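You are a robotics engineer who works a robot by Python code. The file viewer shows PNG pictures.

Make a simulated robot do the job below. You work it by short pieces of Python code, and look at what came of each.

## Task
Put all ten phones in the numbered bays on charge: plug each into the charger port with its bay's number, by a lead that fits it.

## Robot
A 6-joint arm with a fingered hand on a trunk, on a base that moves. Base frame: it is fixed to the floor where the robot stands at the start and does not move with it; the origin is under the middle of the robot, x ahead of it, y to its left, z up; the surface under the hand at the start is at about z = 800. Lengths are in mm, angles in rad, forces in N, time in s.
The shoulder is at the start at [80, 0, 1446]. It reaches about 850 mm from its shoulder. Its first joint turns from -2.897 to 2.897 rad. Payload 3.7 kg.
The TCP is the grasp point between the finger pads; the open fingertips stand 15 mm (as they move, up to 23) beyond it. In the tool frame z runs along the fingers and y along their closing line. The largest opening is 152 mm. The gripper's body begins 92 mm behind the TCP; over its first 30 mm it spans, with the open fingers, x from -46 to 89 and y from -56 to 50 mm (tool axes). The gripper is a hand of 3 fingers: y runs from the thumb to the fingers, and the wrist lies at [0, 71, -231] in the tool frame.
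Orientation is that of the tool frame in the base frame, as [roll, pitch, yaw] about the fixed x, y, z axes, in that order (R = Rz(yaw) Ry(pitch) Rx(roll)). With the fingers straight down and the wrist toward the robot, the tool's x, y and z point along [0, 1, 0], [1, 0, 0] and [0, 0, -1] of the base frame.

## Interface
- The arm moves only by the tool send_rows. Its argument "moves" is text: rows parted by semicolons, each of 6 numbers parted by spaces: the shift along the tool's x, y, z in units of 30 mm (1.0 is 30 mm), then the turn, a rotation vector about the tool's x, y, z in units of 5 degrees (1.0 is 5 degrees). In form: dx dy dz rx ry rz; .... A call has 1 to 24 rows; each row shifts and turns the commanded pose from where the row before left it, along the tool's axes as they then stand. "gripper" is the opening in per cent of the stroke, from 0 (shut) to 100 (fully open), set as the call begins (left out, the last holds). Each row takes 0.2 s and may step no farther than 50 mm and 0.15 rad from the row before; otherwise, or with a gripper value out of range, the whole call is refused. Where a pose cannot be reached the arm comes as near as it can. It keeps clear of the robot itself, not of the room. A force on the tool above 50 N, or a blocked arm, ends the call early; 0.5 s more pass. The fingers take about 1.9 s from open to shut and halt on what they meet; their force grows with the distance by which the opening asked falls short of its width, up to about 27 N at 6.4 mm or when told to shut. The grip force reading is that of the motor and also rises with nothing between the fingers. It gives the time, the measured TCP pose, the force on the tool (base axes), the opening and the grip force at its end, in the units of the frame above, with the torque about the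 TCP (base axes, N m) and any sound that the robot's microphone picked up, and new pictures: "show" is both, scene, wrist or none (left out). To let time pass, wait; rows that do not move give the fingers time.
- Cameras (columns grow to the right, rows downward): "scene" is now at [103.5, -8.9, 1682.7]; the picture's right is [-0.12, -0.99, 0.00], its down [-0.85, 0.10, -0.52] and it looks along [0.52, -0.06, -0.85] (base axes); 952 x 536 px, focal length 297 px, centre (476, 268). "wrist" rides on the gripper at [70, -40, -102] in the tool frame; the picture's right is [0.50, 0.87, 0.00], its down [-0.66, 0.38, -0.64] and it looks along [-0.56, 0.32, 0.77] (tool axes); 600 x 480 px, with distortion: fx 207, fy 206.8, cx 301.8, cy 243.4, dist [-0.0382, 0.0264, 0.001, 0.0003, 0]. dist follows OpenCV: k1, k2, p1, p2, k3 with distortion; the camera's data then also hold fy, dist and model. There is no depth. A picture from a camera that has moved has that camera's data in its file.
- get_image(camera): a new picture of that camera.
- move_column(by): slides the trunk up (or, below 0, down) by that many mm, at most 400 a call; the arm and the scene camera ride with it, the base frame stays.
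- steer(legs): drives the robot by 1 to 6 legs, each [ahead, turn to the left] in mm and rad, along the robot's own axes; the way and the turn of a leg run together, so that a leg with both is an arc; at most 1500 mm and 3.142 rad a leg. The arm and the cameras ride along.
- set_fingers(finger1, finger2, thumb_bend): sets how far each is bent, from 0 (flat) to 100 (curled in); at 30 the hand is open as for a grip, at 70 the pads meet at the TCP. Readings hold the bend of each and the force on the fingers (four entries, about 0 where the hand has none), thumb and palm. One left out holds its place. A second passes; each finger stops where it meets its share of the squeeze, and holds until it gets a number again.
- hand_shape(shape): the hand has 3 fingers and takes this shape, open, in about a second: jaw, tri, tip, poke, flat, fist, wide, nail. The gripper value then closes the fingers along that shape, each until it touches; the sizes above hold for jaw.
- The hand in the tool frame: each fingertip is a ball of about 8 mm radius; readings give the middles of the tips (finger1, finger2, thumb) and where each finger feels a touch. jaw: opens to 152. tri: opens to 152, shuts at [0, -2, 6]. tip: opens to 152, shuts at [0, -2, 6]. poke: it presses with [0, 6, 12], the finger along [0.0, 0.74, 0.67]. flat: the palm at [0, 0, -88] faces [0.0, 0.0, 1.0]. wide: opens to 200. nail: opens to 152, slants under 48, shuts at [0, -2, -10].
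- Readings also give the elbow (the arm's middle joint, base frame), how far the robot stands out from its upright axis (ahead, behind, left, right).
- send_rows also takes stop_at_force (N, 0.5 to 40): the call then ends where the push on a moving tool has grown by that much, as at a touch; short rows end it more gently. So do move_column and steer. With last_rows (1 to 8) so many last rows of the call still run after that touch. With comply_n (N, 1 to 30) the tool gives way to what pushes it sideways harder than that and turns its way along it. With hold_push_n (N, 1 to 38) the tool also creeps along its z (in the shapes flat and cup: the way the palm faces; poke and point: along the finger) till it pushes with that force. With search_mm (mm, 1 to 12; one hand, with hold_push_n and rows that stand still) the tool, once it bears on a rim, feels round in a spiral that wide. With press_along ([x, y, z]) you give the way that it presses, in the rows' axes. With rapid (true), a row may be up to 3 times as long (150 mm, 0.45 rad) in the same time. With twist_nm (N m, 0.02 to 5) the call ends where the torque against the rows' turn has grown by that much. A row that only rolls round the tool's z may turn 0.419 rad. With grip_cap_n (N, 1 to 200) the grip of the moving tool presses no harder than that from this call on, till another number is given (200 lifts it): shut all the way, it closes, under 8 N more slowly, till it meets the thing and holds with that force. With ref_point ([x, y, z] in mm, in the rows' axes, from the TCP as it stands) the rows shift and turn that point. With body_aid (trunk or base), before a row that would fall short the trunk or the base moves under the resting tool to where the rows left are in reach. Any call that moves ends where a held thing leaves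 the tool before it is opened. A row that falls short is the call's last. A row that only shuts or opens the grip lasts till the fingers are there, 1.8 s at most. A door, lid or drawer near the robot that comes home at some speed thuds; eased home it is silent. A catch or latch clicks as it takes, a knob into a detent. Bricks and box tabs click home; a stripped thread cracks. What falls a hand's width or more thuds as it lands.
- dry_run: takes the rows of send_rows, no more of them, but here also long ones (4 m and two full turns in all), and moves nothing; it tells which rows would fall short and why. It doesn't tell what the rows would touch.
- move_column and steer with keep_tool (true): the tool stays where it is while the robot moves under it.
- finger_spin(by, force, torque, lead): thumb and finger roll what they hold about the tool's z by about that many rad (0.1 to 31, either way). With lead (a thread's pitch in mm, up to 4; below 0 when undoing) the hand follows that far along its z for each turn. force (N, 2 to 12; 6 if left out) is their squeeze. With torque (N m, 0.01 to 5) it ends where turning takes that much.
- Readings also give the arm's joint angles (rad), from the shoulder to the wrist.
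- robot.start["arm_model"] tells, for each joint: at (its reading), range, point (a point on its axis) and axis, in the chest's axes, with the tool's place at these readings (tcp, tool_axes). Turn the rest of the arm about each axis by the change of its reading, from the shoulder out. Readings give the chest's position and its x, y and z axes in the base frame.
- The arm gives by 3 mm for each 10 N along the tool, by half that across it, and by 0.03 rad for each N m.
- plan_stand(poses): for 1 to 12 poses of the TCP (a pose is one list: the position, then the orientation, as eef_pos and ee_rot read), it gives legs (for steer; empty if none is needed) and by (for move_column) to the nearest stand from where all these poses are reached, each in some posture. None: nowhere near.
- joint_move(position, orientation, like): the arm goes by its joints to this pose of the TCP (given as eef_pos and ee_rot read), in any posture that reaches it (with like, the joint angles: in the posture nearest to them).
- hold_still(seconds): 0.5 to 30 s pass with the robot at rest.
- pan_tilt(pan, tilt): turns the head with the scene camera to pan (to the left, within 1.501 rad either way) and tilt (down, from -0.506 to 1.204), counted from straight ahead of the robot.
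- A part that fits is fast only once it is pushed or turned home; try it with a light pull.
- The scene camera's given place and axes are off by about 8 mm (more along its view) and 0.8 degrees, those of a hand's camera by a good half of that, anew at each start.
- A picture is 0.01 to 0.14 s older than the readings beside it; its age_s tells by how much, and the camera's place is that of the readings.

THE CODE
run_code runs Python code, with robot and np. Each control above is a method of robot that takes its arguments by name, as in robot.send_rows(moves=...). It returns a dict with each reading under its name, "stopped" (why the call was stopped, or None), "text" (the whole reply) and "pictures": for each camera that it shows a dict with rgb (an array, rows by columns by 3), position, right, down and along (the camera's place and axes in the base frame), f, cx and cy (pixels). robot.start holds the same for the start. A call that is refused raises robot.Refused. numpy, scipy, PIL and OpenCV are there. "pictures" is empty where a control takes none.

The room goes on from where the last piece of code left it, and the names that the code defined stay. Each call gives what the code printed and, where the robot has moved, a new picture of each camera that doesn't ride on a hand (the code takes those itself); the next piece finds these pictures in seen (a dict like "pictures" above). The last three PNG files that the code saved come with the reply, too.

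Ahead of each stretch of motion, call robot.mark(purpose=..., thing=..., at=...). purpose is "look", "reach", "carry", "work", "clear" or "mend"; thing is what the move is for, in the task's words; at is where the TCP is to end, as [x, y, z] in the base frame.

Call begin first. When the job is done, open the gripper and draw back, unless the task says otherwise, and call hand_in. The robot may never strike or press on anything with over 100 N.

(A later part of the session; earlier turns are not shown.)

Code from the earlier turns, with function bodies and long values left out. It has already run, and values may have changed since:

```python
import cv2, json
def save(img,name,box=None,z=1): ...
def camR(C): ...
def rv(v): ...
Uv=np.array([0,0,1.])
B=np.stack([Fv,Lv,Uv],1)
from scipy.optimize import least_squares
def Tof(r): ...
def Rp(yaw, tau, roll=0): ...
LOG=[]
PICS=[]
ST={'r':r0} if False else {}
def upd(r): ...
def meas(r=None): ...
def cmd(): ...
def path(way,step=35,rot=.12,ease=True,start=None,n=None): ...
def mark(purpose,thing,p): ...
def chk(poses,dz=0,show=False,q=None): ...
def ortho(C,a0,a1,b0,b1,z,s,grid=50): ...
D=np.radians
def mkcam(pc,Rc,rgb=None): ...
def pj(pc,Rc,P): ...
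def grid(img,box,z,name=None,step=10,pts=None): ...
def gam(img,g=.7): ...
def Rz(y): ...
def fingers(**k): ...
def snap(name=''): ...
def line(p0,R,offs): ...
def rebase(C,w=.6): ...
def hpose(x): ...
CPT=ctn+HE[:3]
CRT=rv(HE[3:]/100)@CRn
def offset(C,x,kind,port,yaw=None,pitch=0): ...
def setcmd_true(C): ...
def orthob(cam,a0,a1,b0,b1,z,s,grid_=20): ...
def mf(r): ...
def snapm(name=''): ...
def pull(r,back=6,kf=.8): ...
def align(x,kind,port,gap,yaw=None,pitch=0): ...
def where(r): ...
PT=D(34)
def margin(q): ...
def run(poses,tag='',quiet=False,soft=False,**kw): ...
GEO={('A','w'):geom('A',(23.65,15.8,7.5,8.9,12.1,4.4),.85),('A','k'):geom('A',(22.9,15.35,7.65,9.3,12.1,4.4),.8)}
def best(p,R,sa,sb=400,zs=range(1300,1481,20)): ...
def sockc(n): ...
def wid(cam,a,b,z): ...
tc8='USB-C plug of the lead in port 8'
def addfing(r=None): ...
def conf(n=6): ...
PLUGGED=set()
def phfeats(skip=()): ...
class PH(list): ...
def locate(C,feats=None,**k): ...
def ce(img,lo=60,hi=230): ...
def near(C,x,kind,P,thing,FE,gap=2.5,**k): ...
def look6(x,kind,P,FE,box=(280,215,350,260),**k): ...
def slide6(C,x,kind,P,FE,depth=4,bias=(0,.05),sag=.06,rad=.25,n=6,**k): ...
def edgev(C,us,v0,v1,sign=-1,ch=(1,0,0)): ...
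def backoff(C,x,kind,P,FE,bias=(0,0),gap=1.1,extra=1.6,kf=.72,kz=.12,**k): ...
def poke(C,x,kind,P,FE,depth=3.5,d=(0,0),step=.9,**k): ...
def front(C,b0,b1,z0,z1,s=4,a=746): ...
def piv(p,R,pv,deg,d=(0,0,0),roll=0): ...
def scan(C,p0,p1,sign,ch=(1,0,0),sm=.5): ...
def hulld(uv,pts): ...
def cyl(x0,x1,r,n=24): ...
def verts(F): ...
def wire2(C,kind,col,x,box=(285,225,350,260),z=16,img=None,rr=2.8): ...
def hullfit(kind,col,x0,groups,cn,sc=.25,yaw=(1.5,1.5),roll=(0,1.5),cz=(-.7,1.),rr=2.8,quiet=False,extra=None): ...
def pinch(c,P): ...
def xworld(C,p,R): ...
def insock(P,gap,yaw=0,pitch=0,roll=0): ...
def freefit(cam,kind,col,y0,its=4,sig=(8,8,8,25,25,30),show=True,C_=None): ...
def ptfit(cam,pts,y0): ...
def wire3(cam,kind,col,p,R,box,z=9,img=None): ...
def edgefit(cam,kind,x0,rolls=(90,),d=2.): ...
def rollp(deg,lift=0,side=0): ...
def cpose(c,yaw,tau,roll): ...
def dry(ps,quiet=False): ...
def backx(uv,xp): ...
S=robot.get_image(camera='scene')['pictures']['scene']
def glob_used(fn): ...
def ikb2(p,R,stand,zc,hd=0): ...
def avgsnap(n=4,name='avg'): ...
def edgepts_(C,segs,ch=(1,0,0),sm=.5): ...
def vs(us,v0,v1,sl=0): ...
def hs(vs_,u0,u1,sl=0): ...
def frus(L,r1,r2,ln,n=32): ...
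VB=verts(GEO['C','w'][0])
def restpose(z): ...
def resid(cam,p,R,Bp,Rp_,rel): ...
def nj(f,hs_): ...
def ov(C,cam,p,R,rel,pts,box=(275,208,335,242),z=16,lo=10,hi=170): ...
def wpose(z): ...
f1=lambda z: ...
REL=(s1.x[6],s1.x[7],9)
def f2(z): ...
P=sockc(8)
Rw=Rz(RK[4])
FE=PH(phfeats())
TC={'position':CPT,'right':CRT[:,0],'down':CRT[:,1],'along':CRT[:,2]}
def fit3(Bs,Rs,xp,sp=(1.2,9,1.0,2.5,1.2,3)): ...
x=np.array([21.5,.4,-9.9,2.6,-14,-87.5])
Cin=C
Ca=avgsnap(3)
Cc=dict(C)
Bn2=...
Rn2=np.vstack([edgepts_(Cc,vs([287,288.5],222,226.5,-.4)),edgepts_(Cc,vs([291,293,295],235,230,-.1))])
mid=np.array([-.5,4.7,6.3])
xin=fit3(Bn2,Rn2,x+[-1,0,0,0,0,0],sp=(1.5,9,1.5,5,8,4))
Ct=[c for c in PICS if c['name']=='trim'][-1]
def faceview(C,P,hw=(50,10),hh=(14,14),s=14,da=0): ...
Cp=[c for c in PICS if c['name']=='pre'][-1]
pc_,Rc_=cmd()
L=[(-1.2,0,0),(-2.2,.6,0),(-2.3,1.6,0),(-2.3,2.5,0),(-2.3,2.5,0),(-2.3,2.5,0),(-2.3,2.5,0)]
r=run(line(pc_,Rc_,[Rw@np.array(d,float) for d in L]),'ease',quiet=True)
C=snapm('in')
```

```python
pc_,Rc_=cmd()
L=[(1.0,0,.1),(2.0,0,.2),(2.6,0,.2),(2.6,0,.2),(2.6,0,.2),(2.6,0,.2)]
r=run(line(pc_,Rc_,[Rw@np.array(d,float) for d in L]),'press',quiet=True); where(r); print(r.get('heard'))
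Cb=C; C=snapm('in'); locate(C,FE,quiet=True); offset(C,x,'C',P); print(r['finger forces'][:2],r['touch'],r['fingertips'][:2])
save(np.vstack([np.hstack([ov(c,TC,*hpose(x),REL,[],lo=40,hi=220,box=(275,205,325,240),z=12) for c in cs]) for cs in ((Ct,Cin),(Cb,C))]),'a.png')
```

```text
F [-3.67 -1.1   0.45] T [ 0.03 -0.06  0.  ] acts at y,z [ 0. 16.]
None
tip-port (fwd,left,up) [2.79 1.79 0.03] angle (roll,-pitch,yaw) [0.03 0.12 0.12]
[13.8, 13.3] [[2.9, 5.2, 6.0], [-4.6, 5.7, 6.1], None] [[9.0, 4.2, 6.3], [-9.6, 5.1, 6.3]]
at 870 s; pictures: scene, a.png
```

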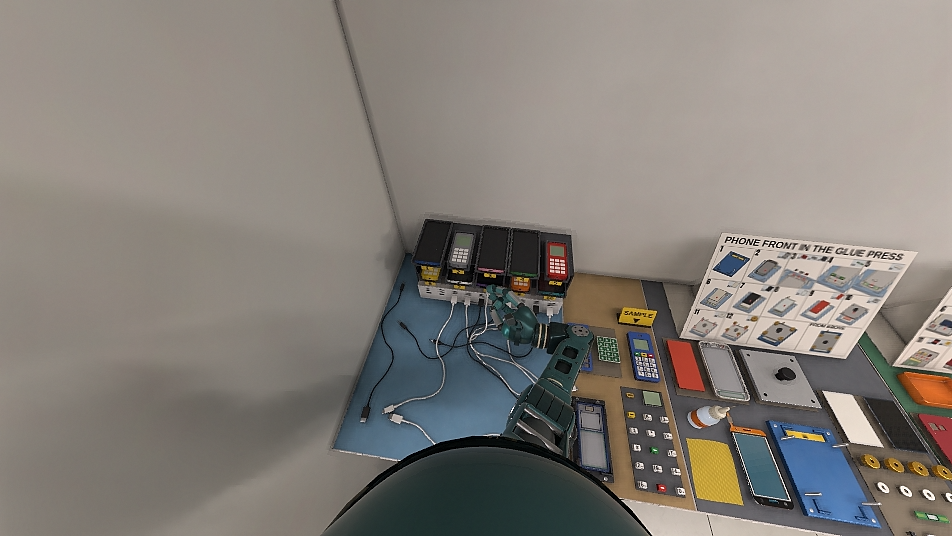

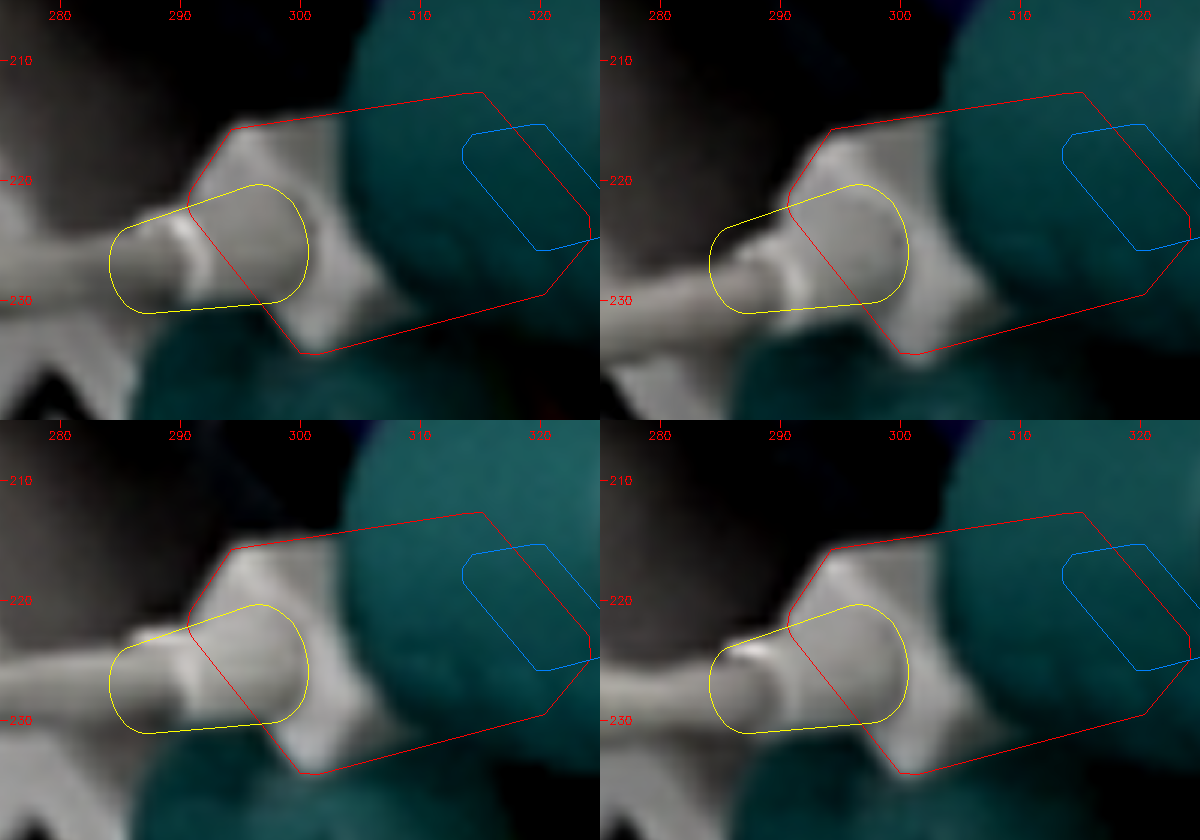

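```python
pc_,Rc_=cmd()
L=[(d,.17*d,0) for d in (2,4,6,8,10,12)]
r=run(line(pc_,Rc_,[Rw@np.array(d,float) for d in L]),'push',stop_at_force=8); where(r); print(r.get('heard'))
Cb=C; C=snapm('in'); locate(C,FE,quiet=True); offset(C,x,'C',P); print(r['finger forces'][:2],r['touch'],r['fingertips'][:2])
save(np.hstack([np.vstack([ov(c,TC,*hpose(x),REL,[],lo=40,hi=220,box=(275,205,325,240),z=10) for c in (Cb,C)]),cv2.resize(gam(C['rgb'],.8),(875,700))]),'a.png')
```

```text
{'heard': 'snap', 'stopped in row 5': "the force on the tool changed by as much as was asked; the commanded pose now lies on the row's line, as far along as the tool got"}
push t 871.7 stop stopped in row 5: the force on the tool changed by as much as was asked; the commanded pose now lies on the row's line, as far along as the tool got p [724.83 424.84 905.  ] err [0. 0. 0.] rerr [0. 0. 0.] F [ 0.26 -1.46  0.5 ] ff [13.5, 13.0, 0.0, 0.0, 0.0, 0.1] zc 1340.8
F [ 0.26 -1.46  0.5 ] T [-0.   -0.04 -0.03] acts at y,z [-30.  36.]
snap
tip-port (fwd,left,up) [ 7.25  3.13 -0.77] angle (roll,-pitch,yaw) [0.22 0.14 0.19]
[13.5, 13.0] [[2.7, 4.4, 6.1], [-4.3, 5.2, 5.8], None] [[9.0, 4.2, 6.3], [-9.6, 5.1, 6.3]]
at 872 s; pictures: scene, a.png
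```

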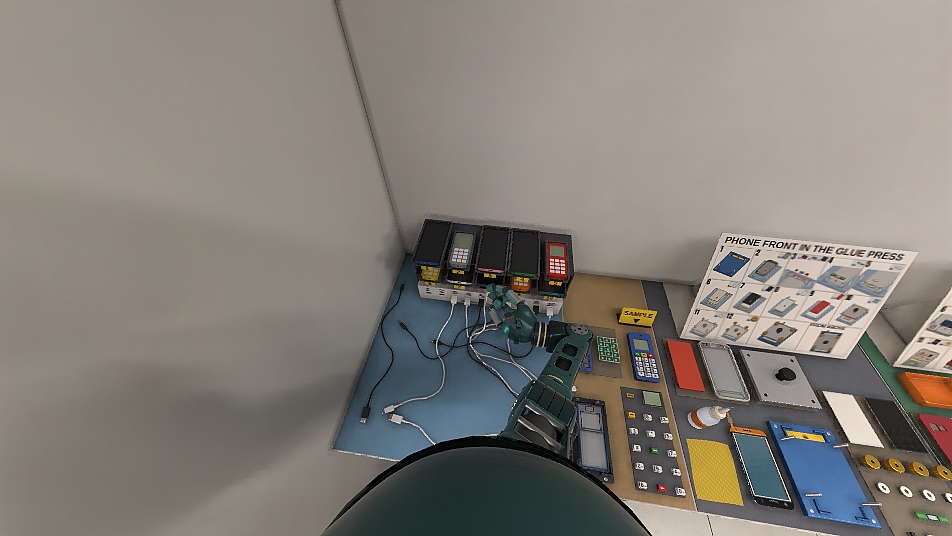

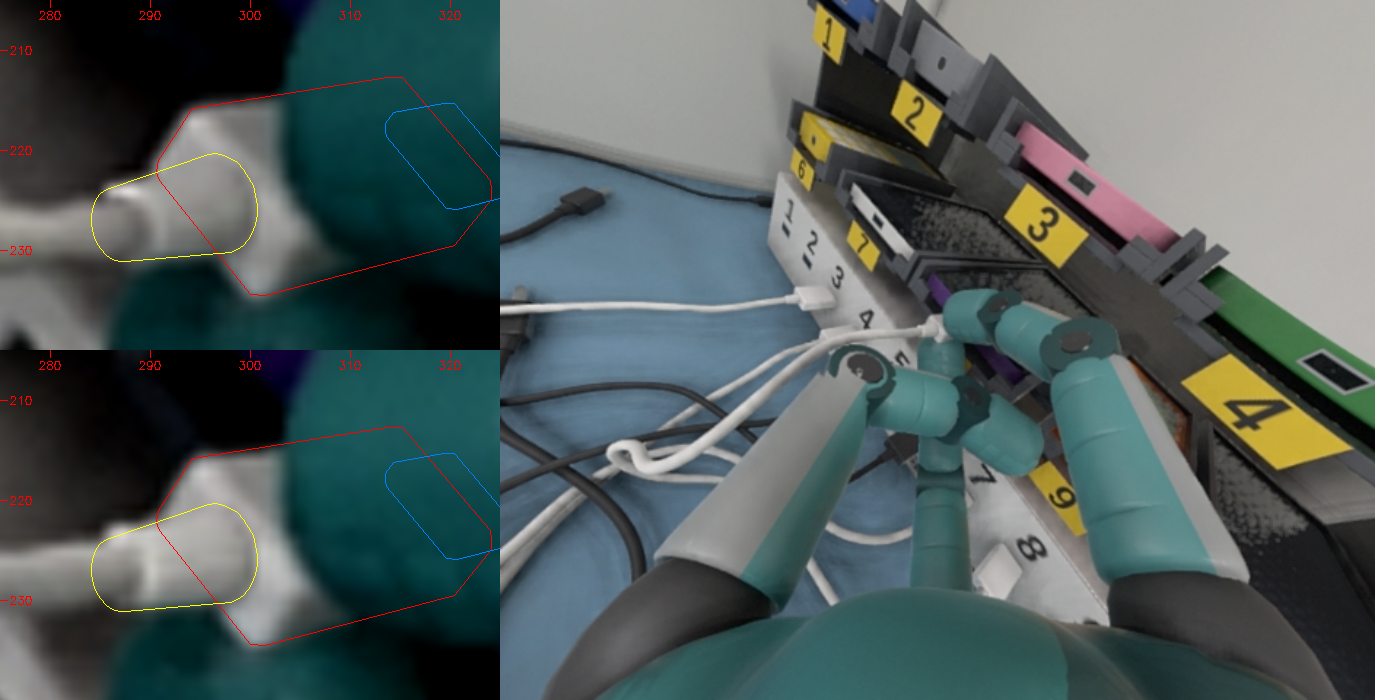

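```python
r=pull(ST['r'],back=4.5,kf=.7); C=snapm('pull'); locate(C,FE,quiet=True); offset(C,x,'C',P); print(r['finger forces'][:2])
save(np.hstack([ov(C,TC,*hpose(x),REL,[],lo=40,hi=220,box=(275,205,325,240),z=10),cv2.resize(gam(C['rgb'],.8),(438,350))]),'a.png')
```

```text
pull t 872.8 stop None p [724.58 424.03 905.9 ] err [ 4.07 -0.13  0.61] rerr [-0.07  0.02 -0.11] F [6.   1.55 0.3 ] ff [10.8, 10.7, 0.0, 0.0, 0.0, 0.0] zc 1339.8
pull force [5.76 0.76 0.32] None
tip-port (fwd,left,up) [ 5.74  2.09 -0.32] angle (roll,-pitch,yaw) [0.13 0.19 0.11]
[10.8, 10.7]
at 873 s; pictures: scene, a.png
```

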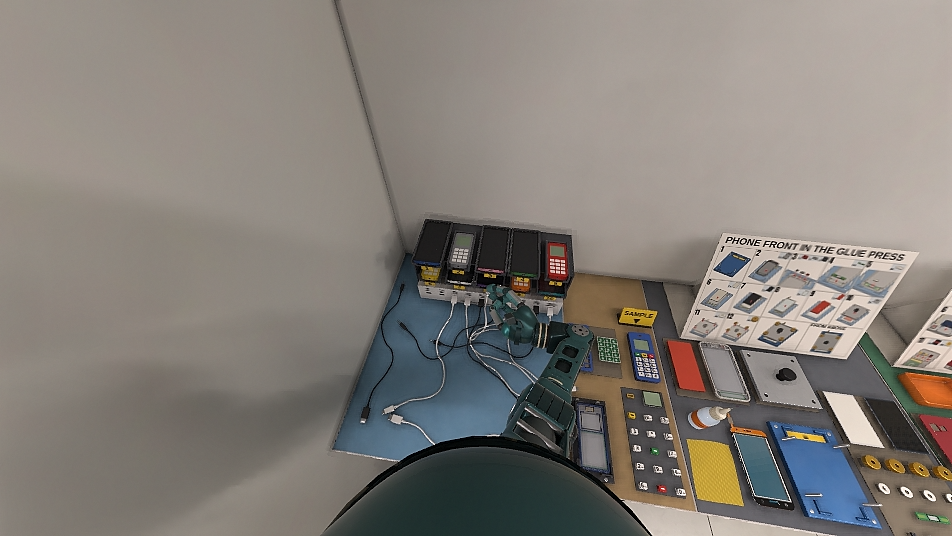

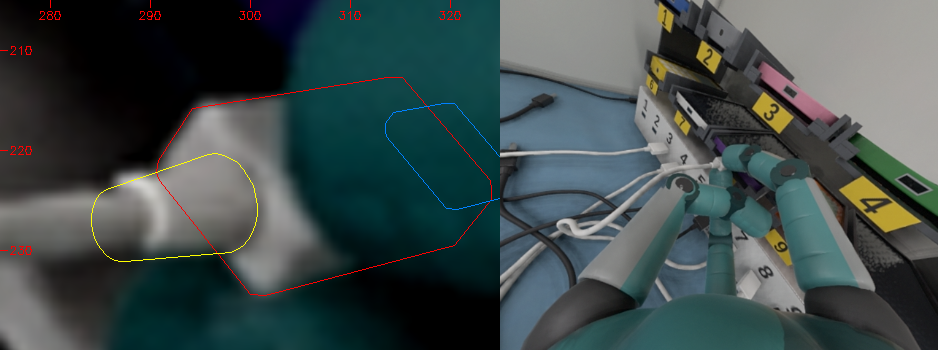

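```python
PLUGGED.append(8) if isinstance(PLUGGED,list) else PLUGGED.add(8); print(PLUGGED)
im=ortho(S,440,760,140,480,803,3,grid=20); save(im,'a.png')
for yw in (-100,-60,-30):
    for z in (1340,1400,1440,1470):
        m,q=ikb2(np.array([540,210,800.]),Rp(D(yw),PT),(172,399),z,hd=.019); print(yw,z,round(m,2),q)
xs=np.array([24.5,0,6,0,-3,0.])
for n in (10,9,7,6):
    T=align(xs,'C',sockc(n),-3); print(n,best(*T,172))
```

```text
{8}
-100 1340 0.18 [ 0.4   0.08  0.    1.73  0.11 -1.83  1.39]
-100 1400 0.4 [ 0.4   0.08  0.    1.5   0.1  -1.6   1.36]
-100 1440 0.56 [ 0.4   0.1   0.    1.32  0.1  -1.44  1.35]
-100 1470 0.69 [ 0.4   0.14  0.    1.15  0.11 -1.31  1.33]
-60 1340 0.09 [ 0.49 -0.04  0.    1.87  0.06 -1.92  0.59]
-60 1400 0.32 [ 0.49 -0.04  0.    1.64  0.06 -1.69  0.58]
-60 1440 0.47 [ 0.49 -0.02  0.    1.46  0.06 -1.53  0.57]
-60 1470 0.6 [ 0.49  0.01  0.    1.31  0.06 -1.41  0.56]
-30 1340 0.07 [ 0.62 -0.06  0.    1.89 -0.01 -1.94 -0.08]
-30 1400 0.3 [ 0.62 -0.07  0.    1.67 -0.01 -1.71 -0.08]
-30 1440 0.45 [ 0.62 -0.04  0.    1.49 -0.01 -1.55 -0.08]
-30 1470 0.58 [ 0.62 -0.01  0.    1.34 -0.01 -1.43 -0.07]
10 (1420, 1480, np.float64(0.37))
9 (1440, 1480, np.float64(0.31))
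7 (1420, 1480, np.float64(0.35))
6 (1400, 1480, np.float64(0.42))
at 873 s; pictures: a.png
```

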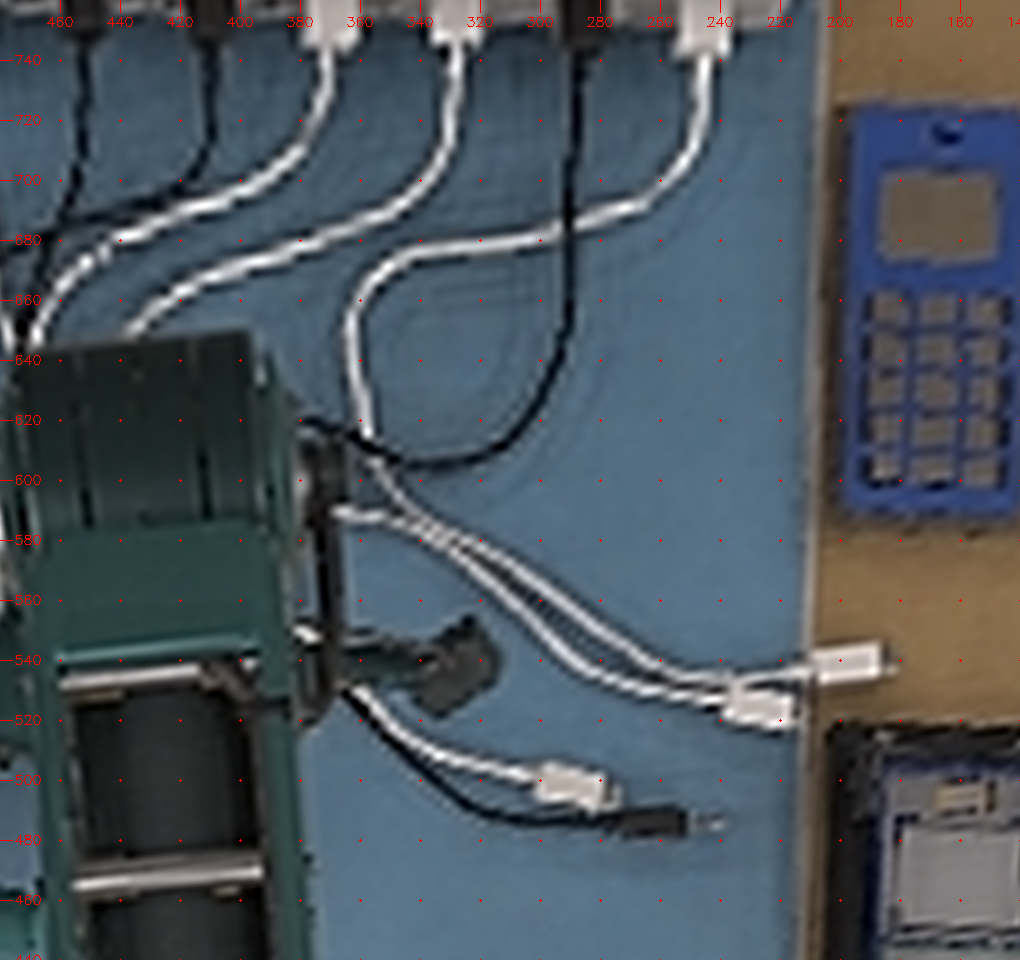

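```python
locate(C,FE,quiet=True); p,R=cmd(); pm=p+Rw@[4,0,0]
W=[(pm+Rw@[-4,-14,0],R),(pm+Rw@[-16,-34,-1],Rp(D(-3),D(47),D(80))),((676,372,892),Rp(D(-8),D(47),D(55))),((655,345,862),Rp(D(-8),D(44),D(18)))]
ps=path(W,step=25,rot=.11,start=(pm,R)); c=chk(ps); print(len(ps),c[:2],[round(float(margin(q)),2) for q in c[2]])
if dry([(pm,R)]+ps) and c[0]>.02:
    mark('clear',tc8,W[-1][0]); run([(pm,R)],'unload',quiet=True); r=fingers(finger1=64,finger2=64)
    print(r['finger forces'],mf(r))
    if max(r['finger forces'][:2])<.6:
        r=run(ps,'away'); C=snap('away'); FE=PH(phfeats()); locate(C,FE); save(gam(C['rgb'],.8),'a.png',z=2)
```

```text
14 (np.float64(0.051), np.float64(0.0)) [0.05, 0.07, 0.09, 0.1, 0.1, 0.11, 0.11, 0.1, 0.09, 0.08, 0.07, 0.07, 0.07, 0.07]
dry: ok
fingers None [64.0, 65.0, 100.0] [(20.0, 5.3), (18.0, 6.4), (-29.3, -42.0)] [0.0, 0.2, 0.0, 0.0, 0.1, 0.0]
[0.0, 0.2, 0.0, 0.0, 0.1, 0.0] [-0.18 -0.34  0.09]
away t 877.8 stop None p [655.23 345.42 862.8 ] err [0.23 0.42 0.8 ] rerr [-0.41  0.02  0.03] F [-0.44  0.09  0.5 ] ff [0.0, 0.0, 0.0, 0.0, 0.0, 0.0] zc 1339.0
locate2 [ 0.6   0.17  0.59 -0.07  0.03  0.  ] sd [0.1  0.1  0.12] med 0.24 [('L3', 6), ('L4', 15), ('S4', 20), ('L8', 29), ('L9', 9), ('L10', 7), ('D5', 14), ('D6', 51), ('D7', 33), ('D9', 52)]
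at 878 s; pictures: scene, a.png
```

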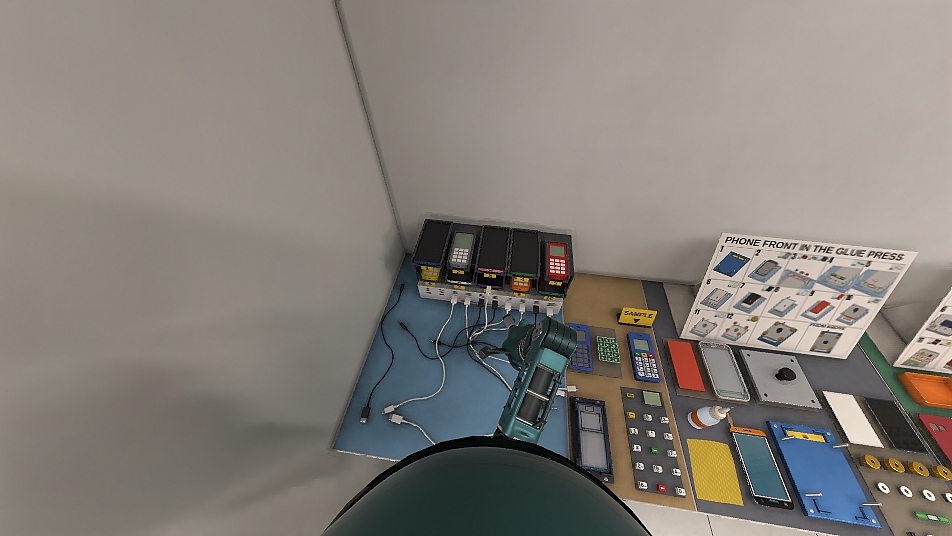

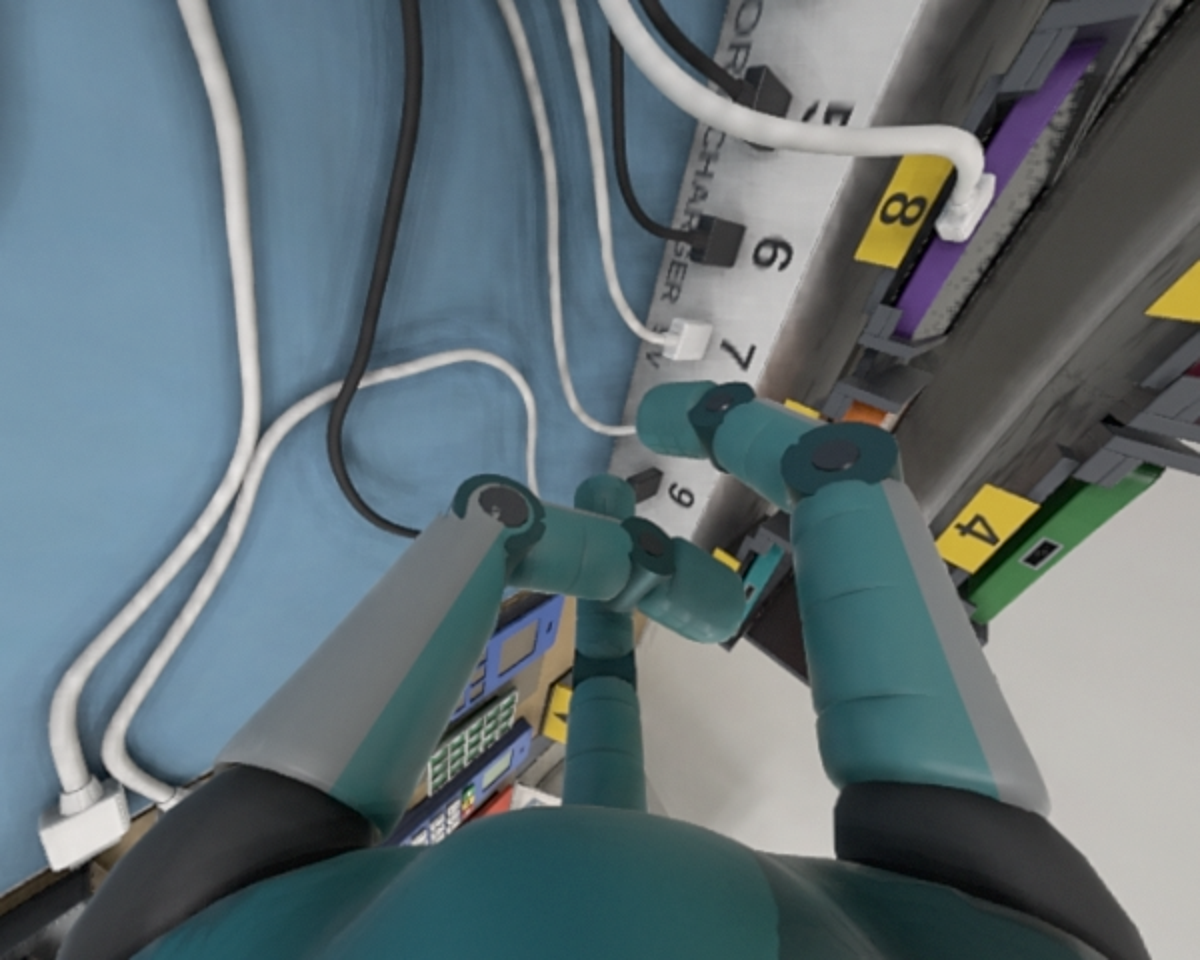

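```python
cam=C['cam']; save(wire3(cam,'C','w',*insock(P,0.2),(440,60,520,140),z=10),'b.png')
tc10='USB-C plug of the lead in port 10'; x7=np.array([539,191,D(-84)])
f7=np.array([np.cos(x7[2]),np.sin(x7[2]),0]); Rg=Rp(x7[2],D(34)); G=np.array([x7[0],x7[1],808])-f7*15-Rg@np.array([0,6.5,6.5])
setcmd_true(C); W=[((610,290,852),Rp(D(-35),D(42),D(4))),(G+[8,14,40],Rp(D(-78),D(37))),(G+[0,0,30],Rg)]
ps=path(W,step=35,rot=.125); c=chk(ps+[(G,Rg)]); print(G,len(ps),c[:2],[round(float(margin(q)),2) for q in c[2]])
if c[0]>.02 and dry(ps+[(G,Rg)]):
    mark('reach',tc10,G); r=run(ps,'hover'); C=snap('hover'); rebase(C,.7); cam=mkcam(cmd()[0]+cmd()[1]@CPT,cmd()[1]@CRT,C['rgb']); C['cam']=cam
    save(np.hstack([orthob(cam,500,590,170,260,803,8,10),cv2.resize(gam(C['rgb'],.8),(900,720),interpolation=cv2.INTER_CUBIC)]),'a.png')
```

```text
[536.49 214.89 809.75] 13 (np.float64(0.0), np.float64(0.034)) [0.07, 0.07, 0.08, 0.08, 0.08, 0.06, 0.04, 0.02, 0.01, 0.0, 0.0, 0.0, 0.0, 0.09]
at 878 s; pictures: b.png
```

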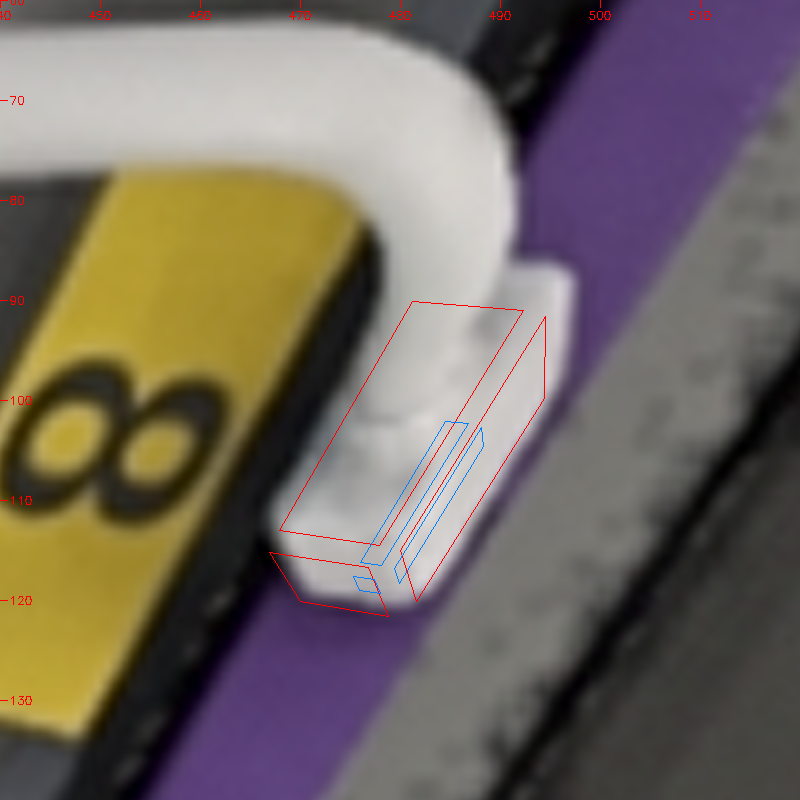

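```python
def coltool(by):
    p,R=cmd(); m0=meas()[0]; r=upd(robot.move_column(by=by,keep_tool=True)); print('column',r['stopped'],r['chest position'][2],meas()[0]-m0); ST['cmd']=Tof(r); return r
mark('reach',tc10,G); coltool(130)
W=[((600,280,856),Rp(D(-42),D(39),D(4))),(G+[6,10,42],Rp(D(-80),D(35))),(G+[0,0,30],Rg)]
ps=path(W,step=35,rot=.125); c=chk(ps+[(G,Rg)]); print(G,len(ps),c[:2])
if c[0]>.02 and dry(ps+[(G,Rg)]):
    r=run(ps,'hover'); C=snap('hover'); rebase(C,.7); cam=mkcam(cmd()[0]+cmd()[1]@CPT,cmd()[1]@CRT,C['rgb']); C['cam']=cam
    save(np.hstack([orthob(cam,500,590,170,260,803,8,10),cv2.resize(gam(C['rgb'],.8),(900,720),interpolation=cv2.INTER_CUBIC)]),'a.png')
```

```text
column None 1467.2 [-0.12 -0.16 -0.3 ]
[536.49 214.89 809.75] 13 (np.float64(0.434), np.float64(0.0))
dry: ok
hover t 883.2 stop None p [537.03 214.72 842.9 ] err [ 0.54 -0.17  3.15] rerr [ 0.12 -0.16 -0.05] F [ 0.68 -0.27  0.3 ] ff [0.0, 0.1, 0.1, 0.0, 0.1, 0.1] zc 1467.1
at 883 s; pictures: scene, a.png
```

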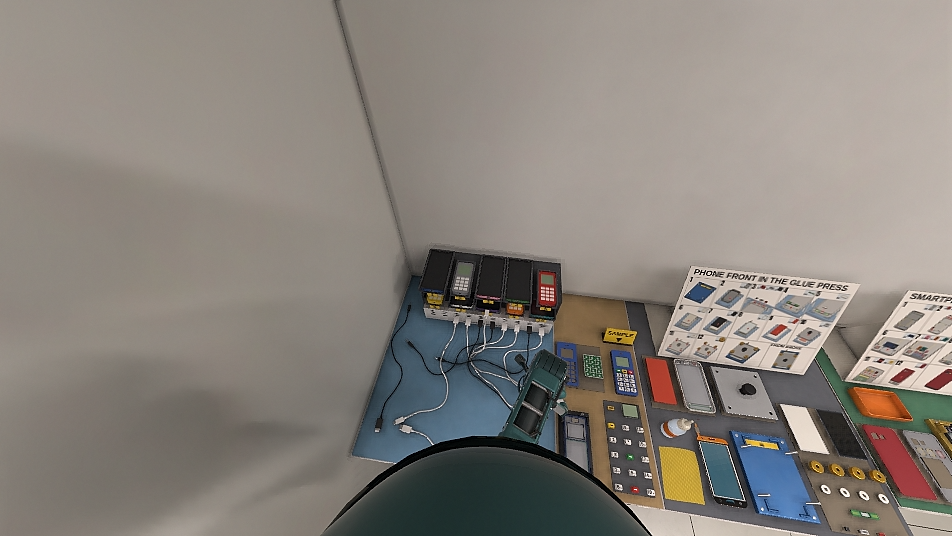

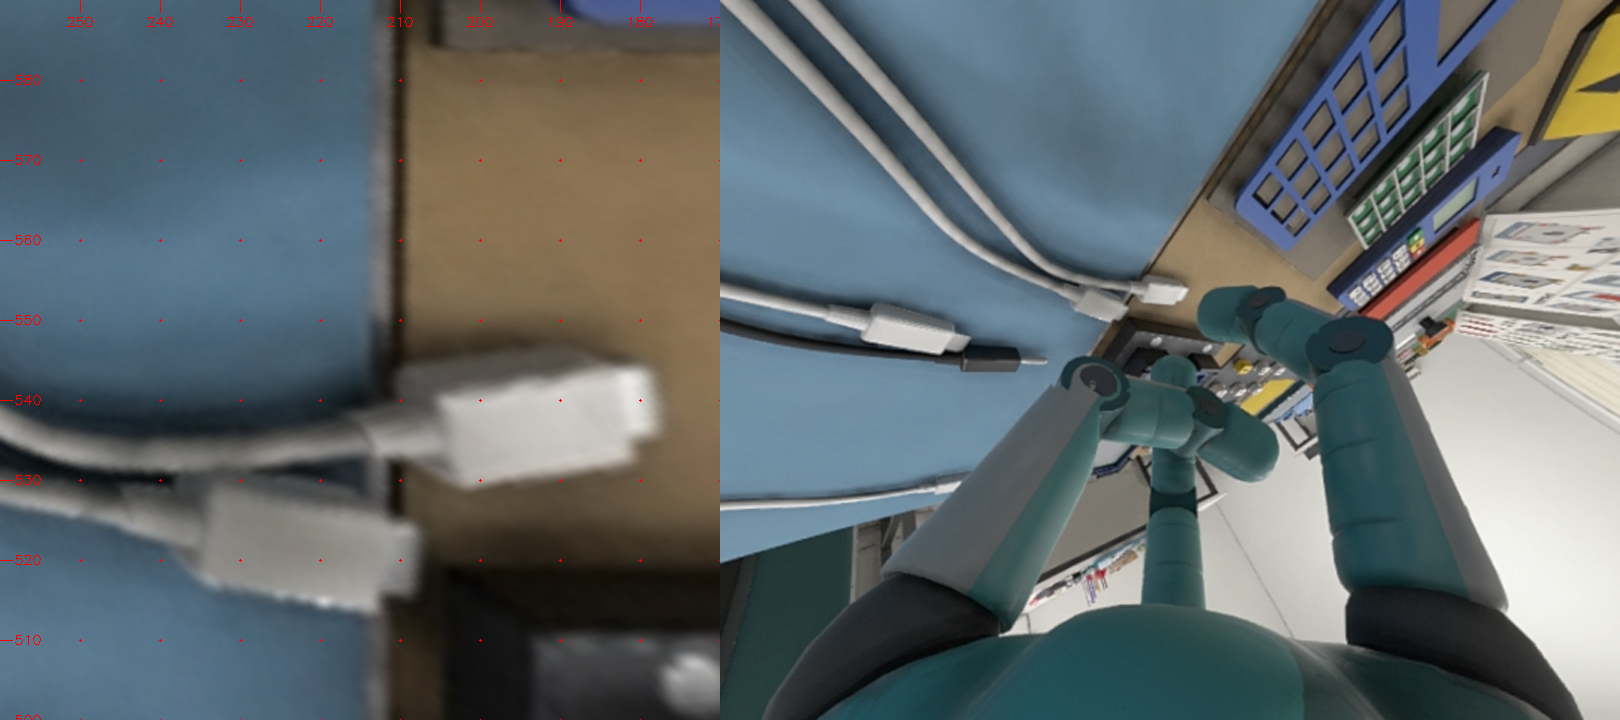

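```python
y7,PS7=edgefit(cam,'C',[540.5,187,D(-84)],rolls=(0,))
y6,PS6=edgefit(cam,'C',[523,217,D(-95)],rolls=(0,-30,30,60,-60))
y5,PS5=edgefit(cam,'C',[499,280,D(-100)],rolls=(0,))
im=wire3(cam,'C','w',*PS7,(220,170,340,250),z=9); 
for PSq in (PS6,):
    for part,c_ in ((GEO['C','w'][0],(0,255,0)),):
        for n_,Q in part:
            Qw=Q@PSq[1].T+PSq[0]
            if abs(n_).sum()==1 and (PSq[1]@n_)@(cam['position']-Qw.mean(0))>0: cv2.polylines(im,[((pj(cam['position'],camR(cam),Qw)-(220,170))*9).round().astype(np.int32)],True,c_,1)
save(im,'a.png'); print(ST['r']['fingertips'],cmd()[0])
```

```text
[(np.float64(87.0), [541.5, 189.5, -82.9, 1.7, 0.4]), (np.float64(87.0), [541.5, 189.5, -82.9, 1.7, 0.4]), (np.float64(87.0), [541.5, 189.5, -82.9, 1.7, 0.4])]
[(np.float64(81.8), [523.8, 217.8, -100.3, 0.7, -2.4]), (np.float64(81.8), [523.8, 217.8, -100.3, 0.7, -2.4]), (np.float64(81.8), [523.8, 217.8, -100.3, 0.7, -2.4])]
[(np.float64(77.1), [497.9, 278.8, -102.3, -2.3, -3.4]), (np.float64(76.5), [497.8, 278.9, -102.7, -2.4, -3.3]), (np.float64(58.8), [497.3, 280.9, -109.6, 4.8, -2.8])]
[[17.1, 10.3, 5.3], [-15.8, 8.7, 6.4], [-0.7, 30.2, -40.1]] [536.52 214.65 841.64]
at 883 s; pictures: a.png
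```

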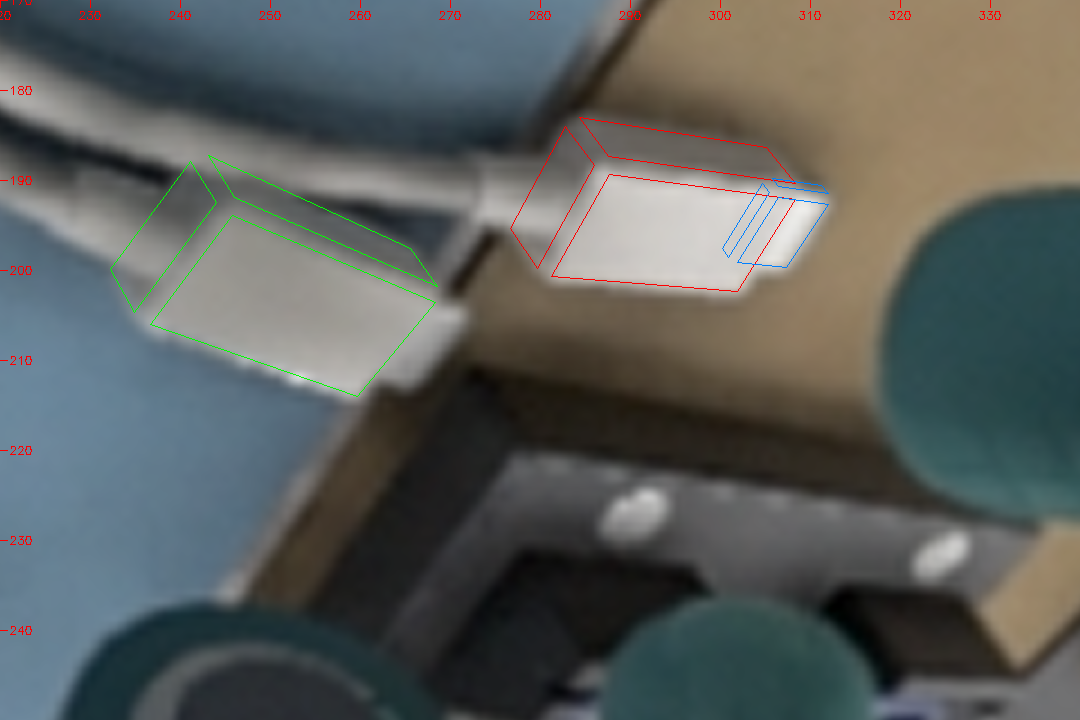

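```python
f7=np.array([np.cos(y7[2]),np.sin(y7[2]),0]); l7=np.array([-f7[1],f7[0],0]); Rg=Rp(y7[2],D(28)); t2=np.array([-15.8,8.7,6.4])
c7=np.array([y7[0],y7[1],0])-f7*13.0
def rb(lat,z,back=0): return (c7+l7*lat-f7*back+Uv*z-Rg@t2,Rg)
print(rb(-12.5,812.8)[0]+Rg@t2)
ps=path([rb(-13,822)],step=12,ease=False)+[rb(-13,816),rb(-12.6,813.4),rb(-11,812.6),rb(-7,812,.3),rb(-3,811.6,.6),rb(0,811.4,1),rb(.5,811.4,1)]
mark('reach',tc10,ps[-1][0]); r=run(ps,'ease',soft=True); print(r.get('touch'))
C=snap('hover'); rebase(C,.7); cam=mkcam(cmd()[0]+cmd()[1]@CPT,cmd()[1]@CRT,C['rgb']); C['cam']=cam
print([cmd()[0]+cmd()[1]@np.array(t) for t in r['fingertips'][:2]])
save(np.hstack([wire3(cam,'C','w',PS7[0]+l7*12.5,PS7[1],(270,195,350,260),z=11),cv2.resize(gam(C['rgb'],.8),(894,715),interpolation=cv2.INTER_CUBIC)]),'a.png')
```

```text
[527.45 200.87 812.8 ]
ease t 885.4 stop None p [554.53 214.97 812.4 ] err [-0.04 -1.08 -0.57] rerr [-0.05 -0.01  0.06] F [-2.5 -1.6  3.6] ff [0.1, 4.7, 0.0, 0.0, 0.0, 0.0] zc 1466.9
[None, [-8.1, 4.9, 8.6], None]
[array([572.82, 206.31, 812.52]), array([543.24, 206.7 , 812.36])]
at 886 s; pictures: scene, a.png
```

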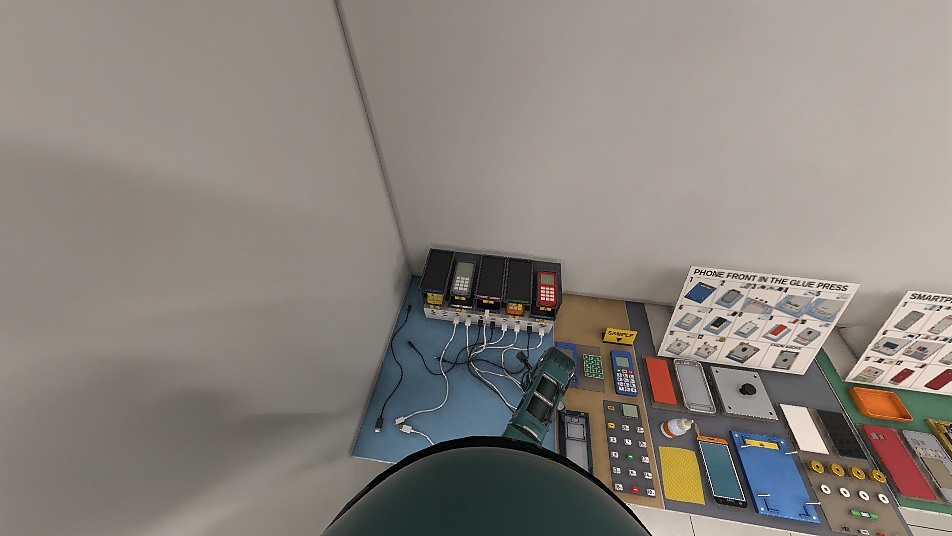

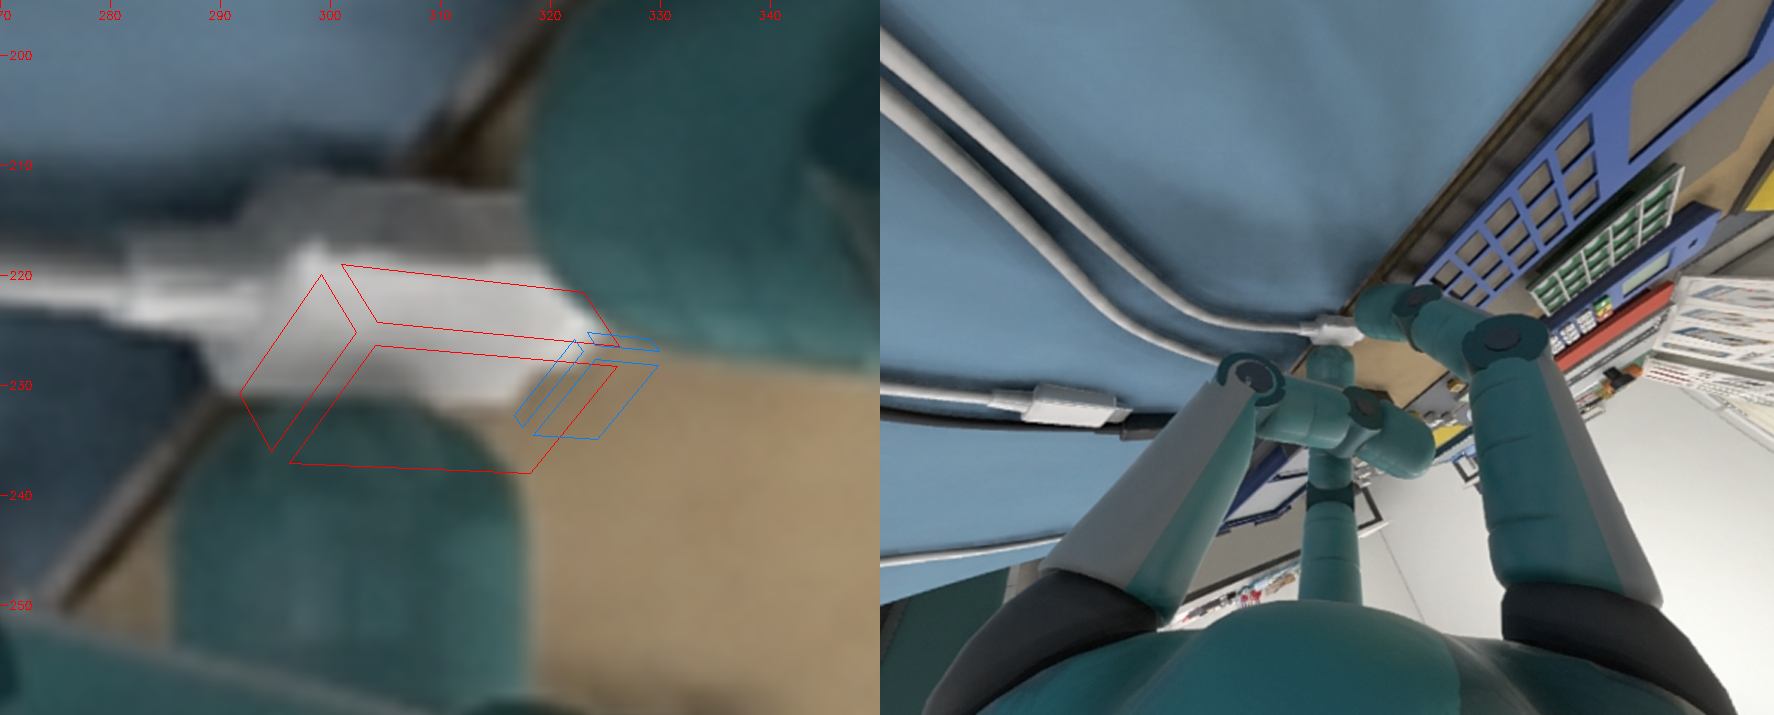

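```python
print(r['fingertips'],r['bend']); pc_,Rc_=cmd()
C['T']=cmd()
save(grid(ce(C['rgb'],30,220),(275,205,335,245),18),'a.png')
Bq=np.vstack([edgepts_(C,vs([299,303,307,311,315],208.5,214,.08)),edgepts_(C,vs([292,296,300,304,308,312,315],234,229,.03)),edgepts_(C,hs([227.5,229],320+3,317,-.7))])
print(Bq.round(1))
def f(z):
    p,R=np.array(z[:3]),Rz(D(z[3]))@rv([D(z[4]),0,0]); c=R.T@(pc_+Rc_@np.array([-8.1,4.9,8.6])-p)
    return np.r_[hulld(pj(cam['position'],camR(cam),VB@R.T+p),np.vstack([Bq,[[290.3,231],[288.5,226.5],[293,214]]]))/.3,(z[2]-806.2)/1.5,z[4]/2]
so=least_squares(f,[557,193,806.2,-80,0],jac=nj(f,[.1,.1,.1,.3,.3]),x_scale=[1,1,1,3,3]); z=so.x; print(z,np.sqrt(np.diag(np.linalg.inv(so.jac.T@so.jac))),so.fun.round(1))
pq,Rq=np.array(z[:3]),Rz(D(z[3]))@rv([D(z[4]),0,0])
for t in r['fingertips'][:2]+[r['touch'][1]]: print(Rq.T@(pc_+Rc_@np.array(t)-pq))
save(ov(C,cam,pq,Rq,REL,Bq,lo=30,hi=220),'b.png')
```

```text
[[17.1, 10.3, 5.3], [-12.2, 6.6, 3.5], [-0.7, 30.2, -40.1]] [64.0, 69.0, 100.0]
[[299.  210.5]
 [303.  211.3]
 [307.  211.4]
 [311.  212.1]
 [315.  212.4]
 [292.  230.8]
 [296.  230.7]
 [300.  230.8]
 [304.  231.1]
 [308.  231.5]
 [312.  231.7]
 [315.  231.7]
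 [322.7 227.5]
 [318.2 229. ]]
[562.15 202.72 810.46 -79.81   1.9 ] [0.44 0.72 0.6  0.71 1.67] [ 0.5 -0.6  0.6  0.1  0.7  0.4 -0.4 -0.6 -0.5  0.3  0.4 -0.   4.7 -3.9  1.6 -0.1 -0.   2.8  0.9]
[-1.64 11.2   1.7 ]
[ -7.26 -17.84   2.5 ]
[ -6.16 -13.96  -2.93]
at 886 s; pictures: a.png, b.png
```

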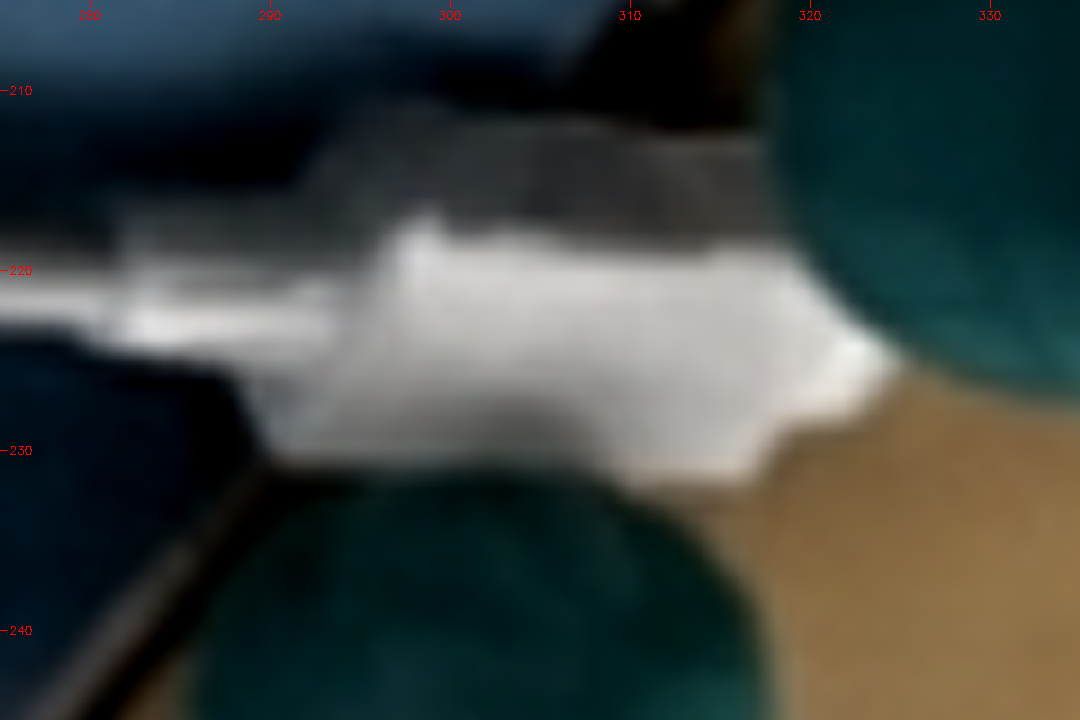

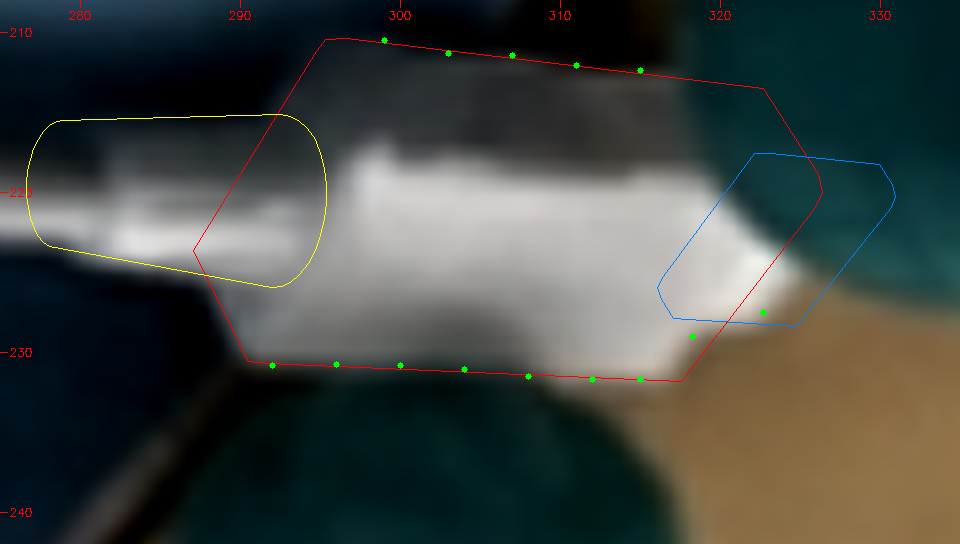

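```python
Bq2=np.vstack([Bq[:12],[Bq[13]],[[317,230.7],[289.7,229.7],[288.5,226.8],[292.6,214.2]]]); Sq=np.array([[321,228.4],[323.7,226.6]]); VS=verts(GEO['C','w'][1])
def f(z):
    p,R=np.array(z[:3]),Rz(D(z[3]))@rv([0,D(z[5]),0])@rv([D(z[4]),0,0]); c=R.T@(pc_+Rc_@np.array([-8.1,4.9,8.6])-p)
    return np.r_[(hulld(pj(cam['position'],camR(cam),VB@R.T+p),Bq2)-.1)/.3,(hulld(pj(cam['position'],camR(cam),VS@R.T+p),Sq)-.1)/.4,(z[2]-805.5)/1.5,z[4]/2,z[5]/2,(c[1]+5.5)/.7]
so=least_squares(f,[557,193,806.2,-80,0,0],jac=nj(f,[.1,.1,.1,.3,.3,.3]),x_scale=[1,1,1,3,3,3]); z=so.x; print(z,np.sqrt(np.diag(np.linalg.inv(so.jac.T@so.jac))),so.fun.round(1))
pq,Rq=np.array(z[:3]),Rz(D(z[3]))@rv([0,D(z[5]),0])@rv([D(z[4]),0,0])
for t in r['fingertips'][:2]+[r['touch'][1]]: print(Rq.T@(pc_+Rc_@np.array(t)-pq))
save(ov(C,cam,pq,Rq,REL,Bq2,lo=30,hi=220),'b.png')
```

```text
[558.29 197.11 804.99 -79.78  -4.54  -0.18] [0.37 0.65 0.53 0.82 1.54 0.79] [ 1.7  0.6  1.8  1.3  1.9  1.2  0.3  0.   0.1  0.9  1.   0.5  0.9  0.4  1.9  0.2 -1.3  0.2 -0.7 -0.3 -2.3 -0.1 -5.3]
[-6.44 15.29  8.79]
[-12.08 -13.65   6.36]
[-10.99  -9.2    1.39]
at 886 s; pictures: b.png
```

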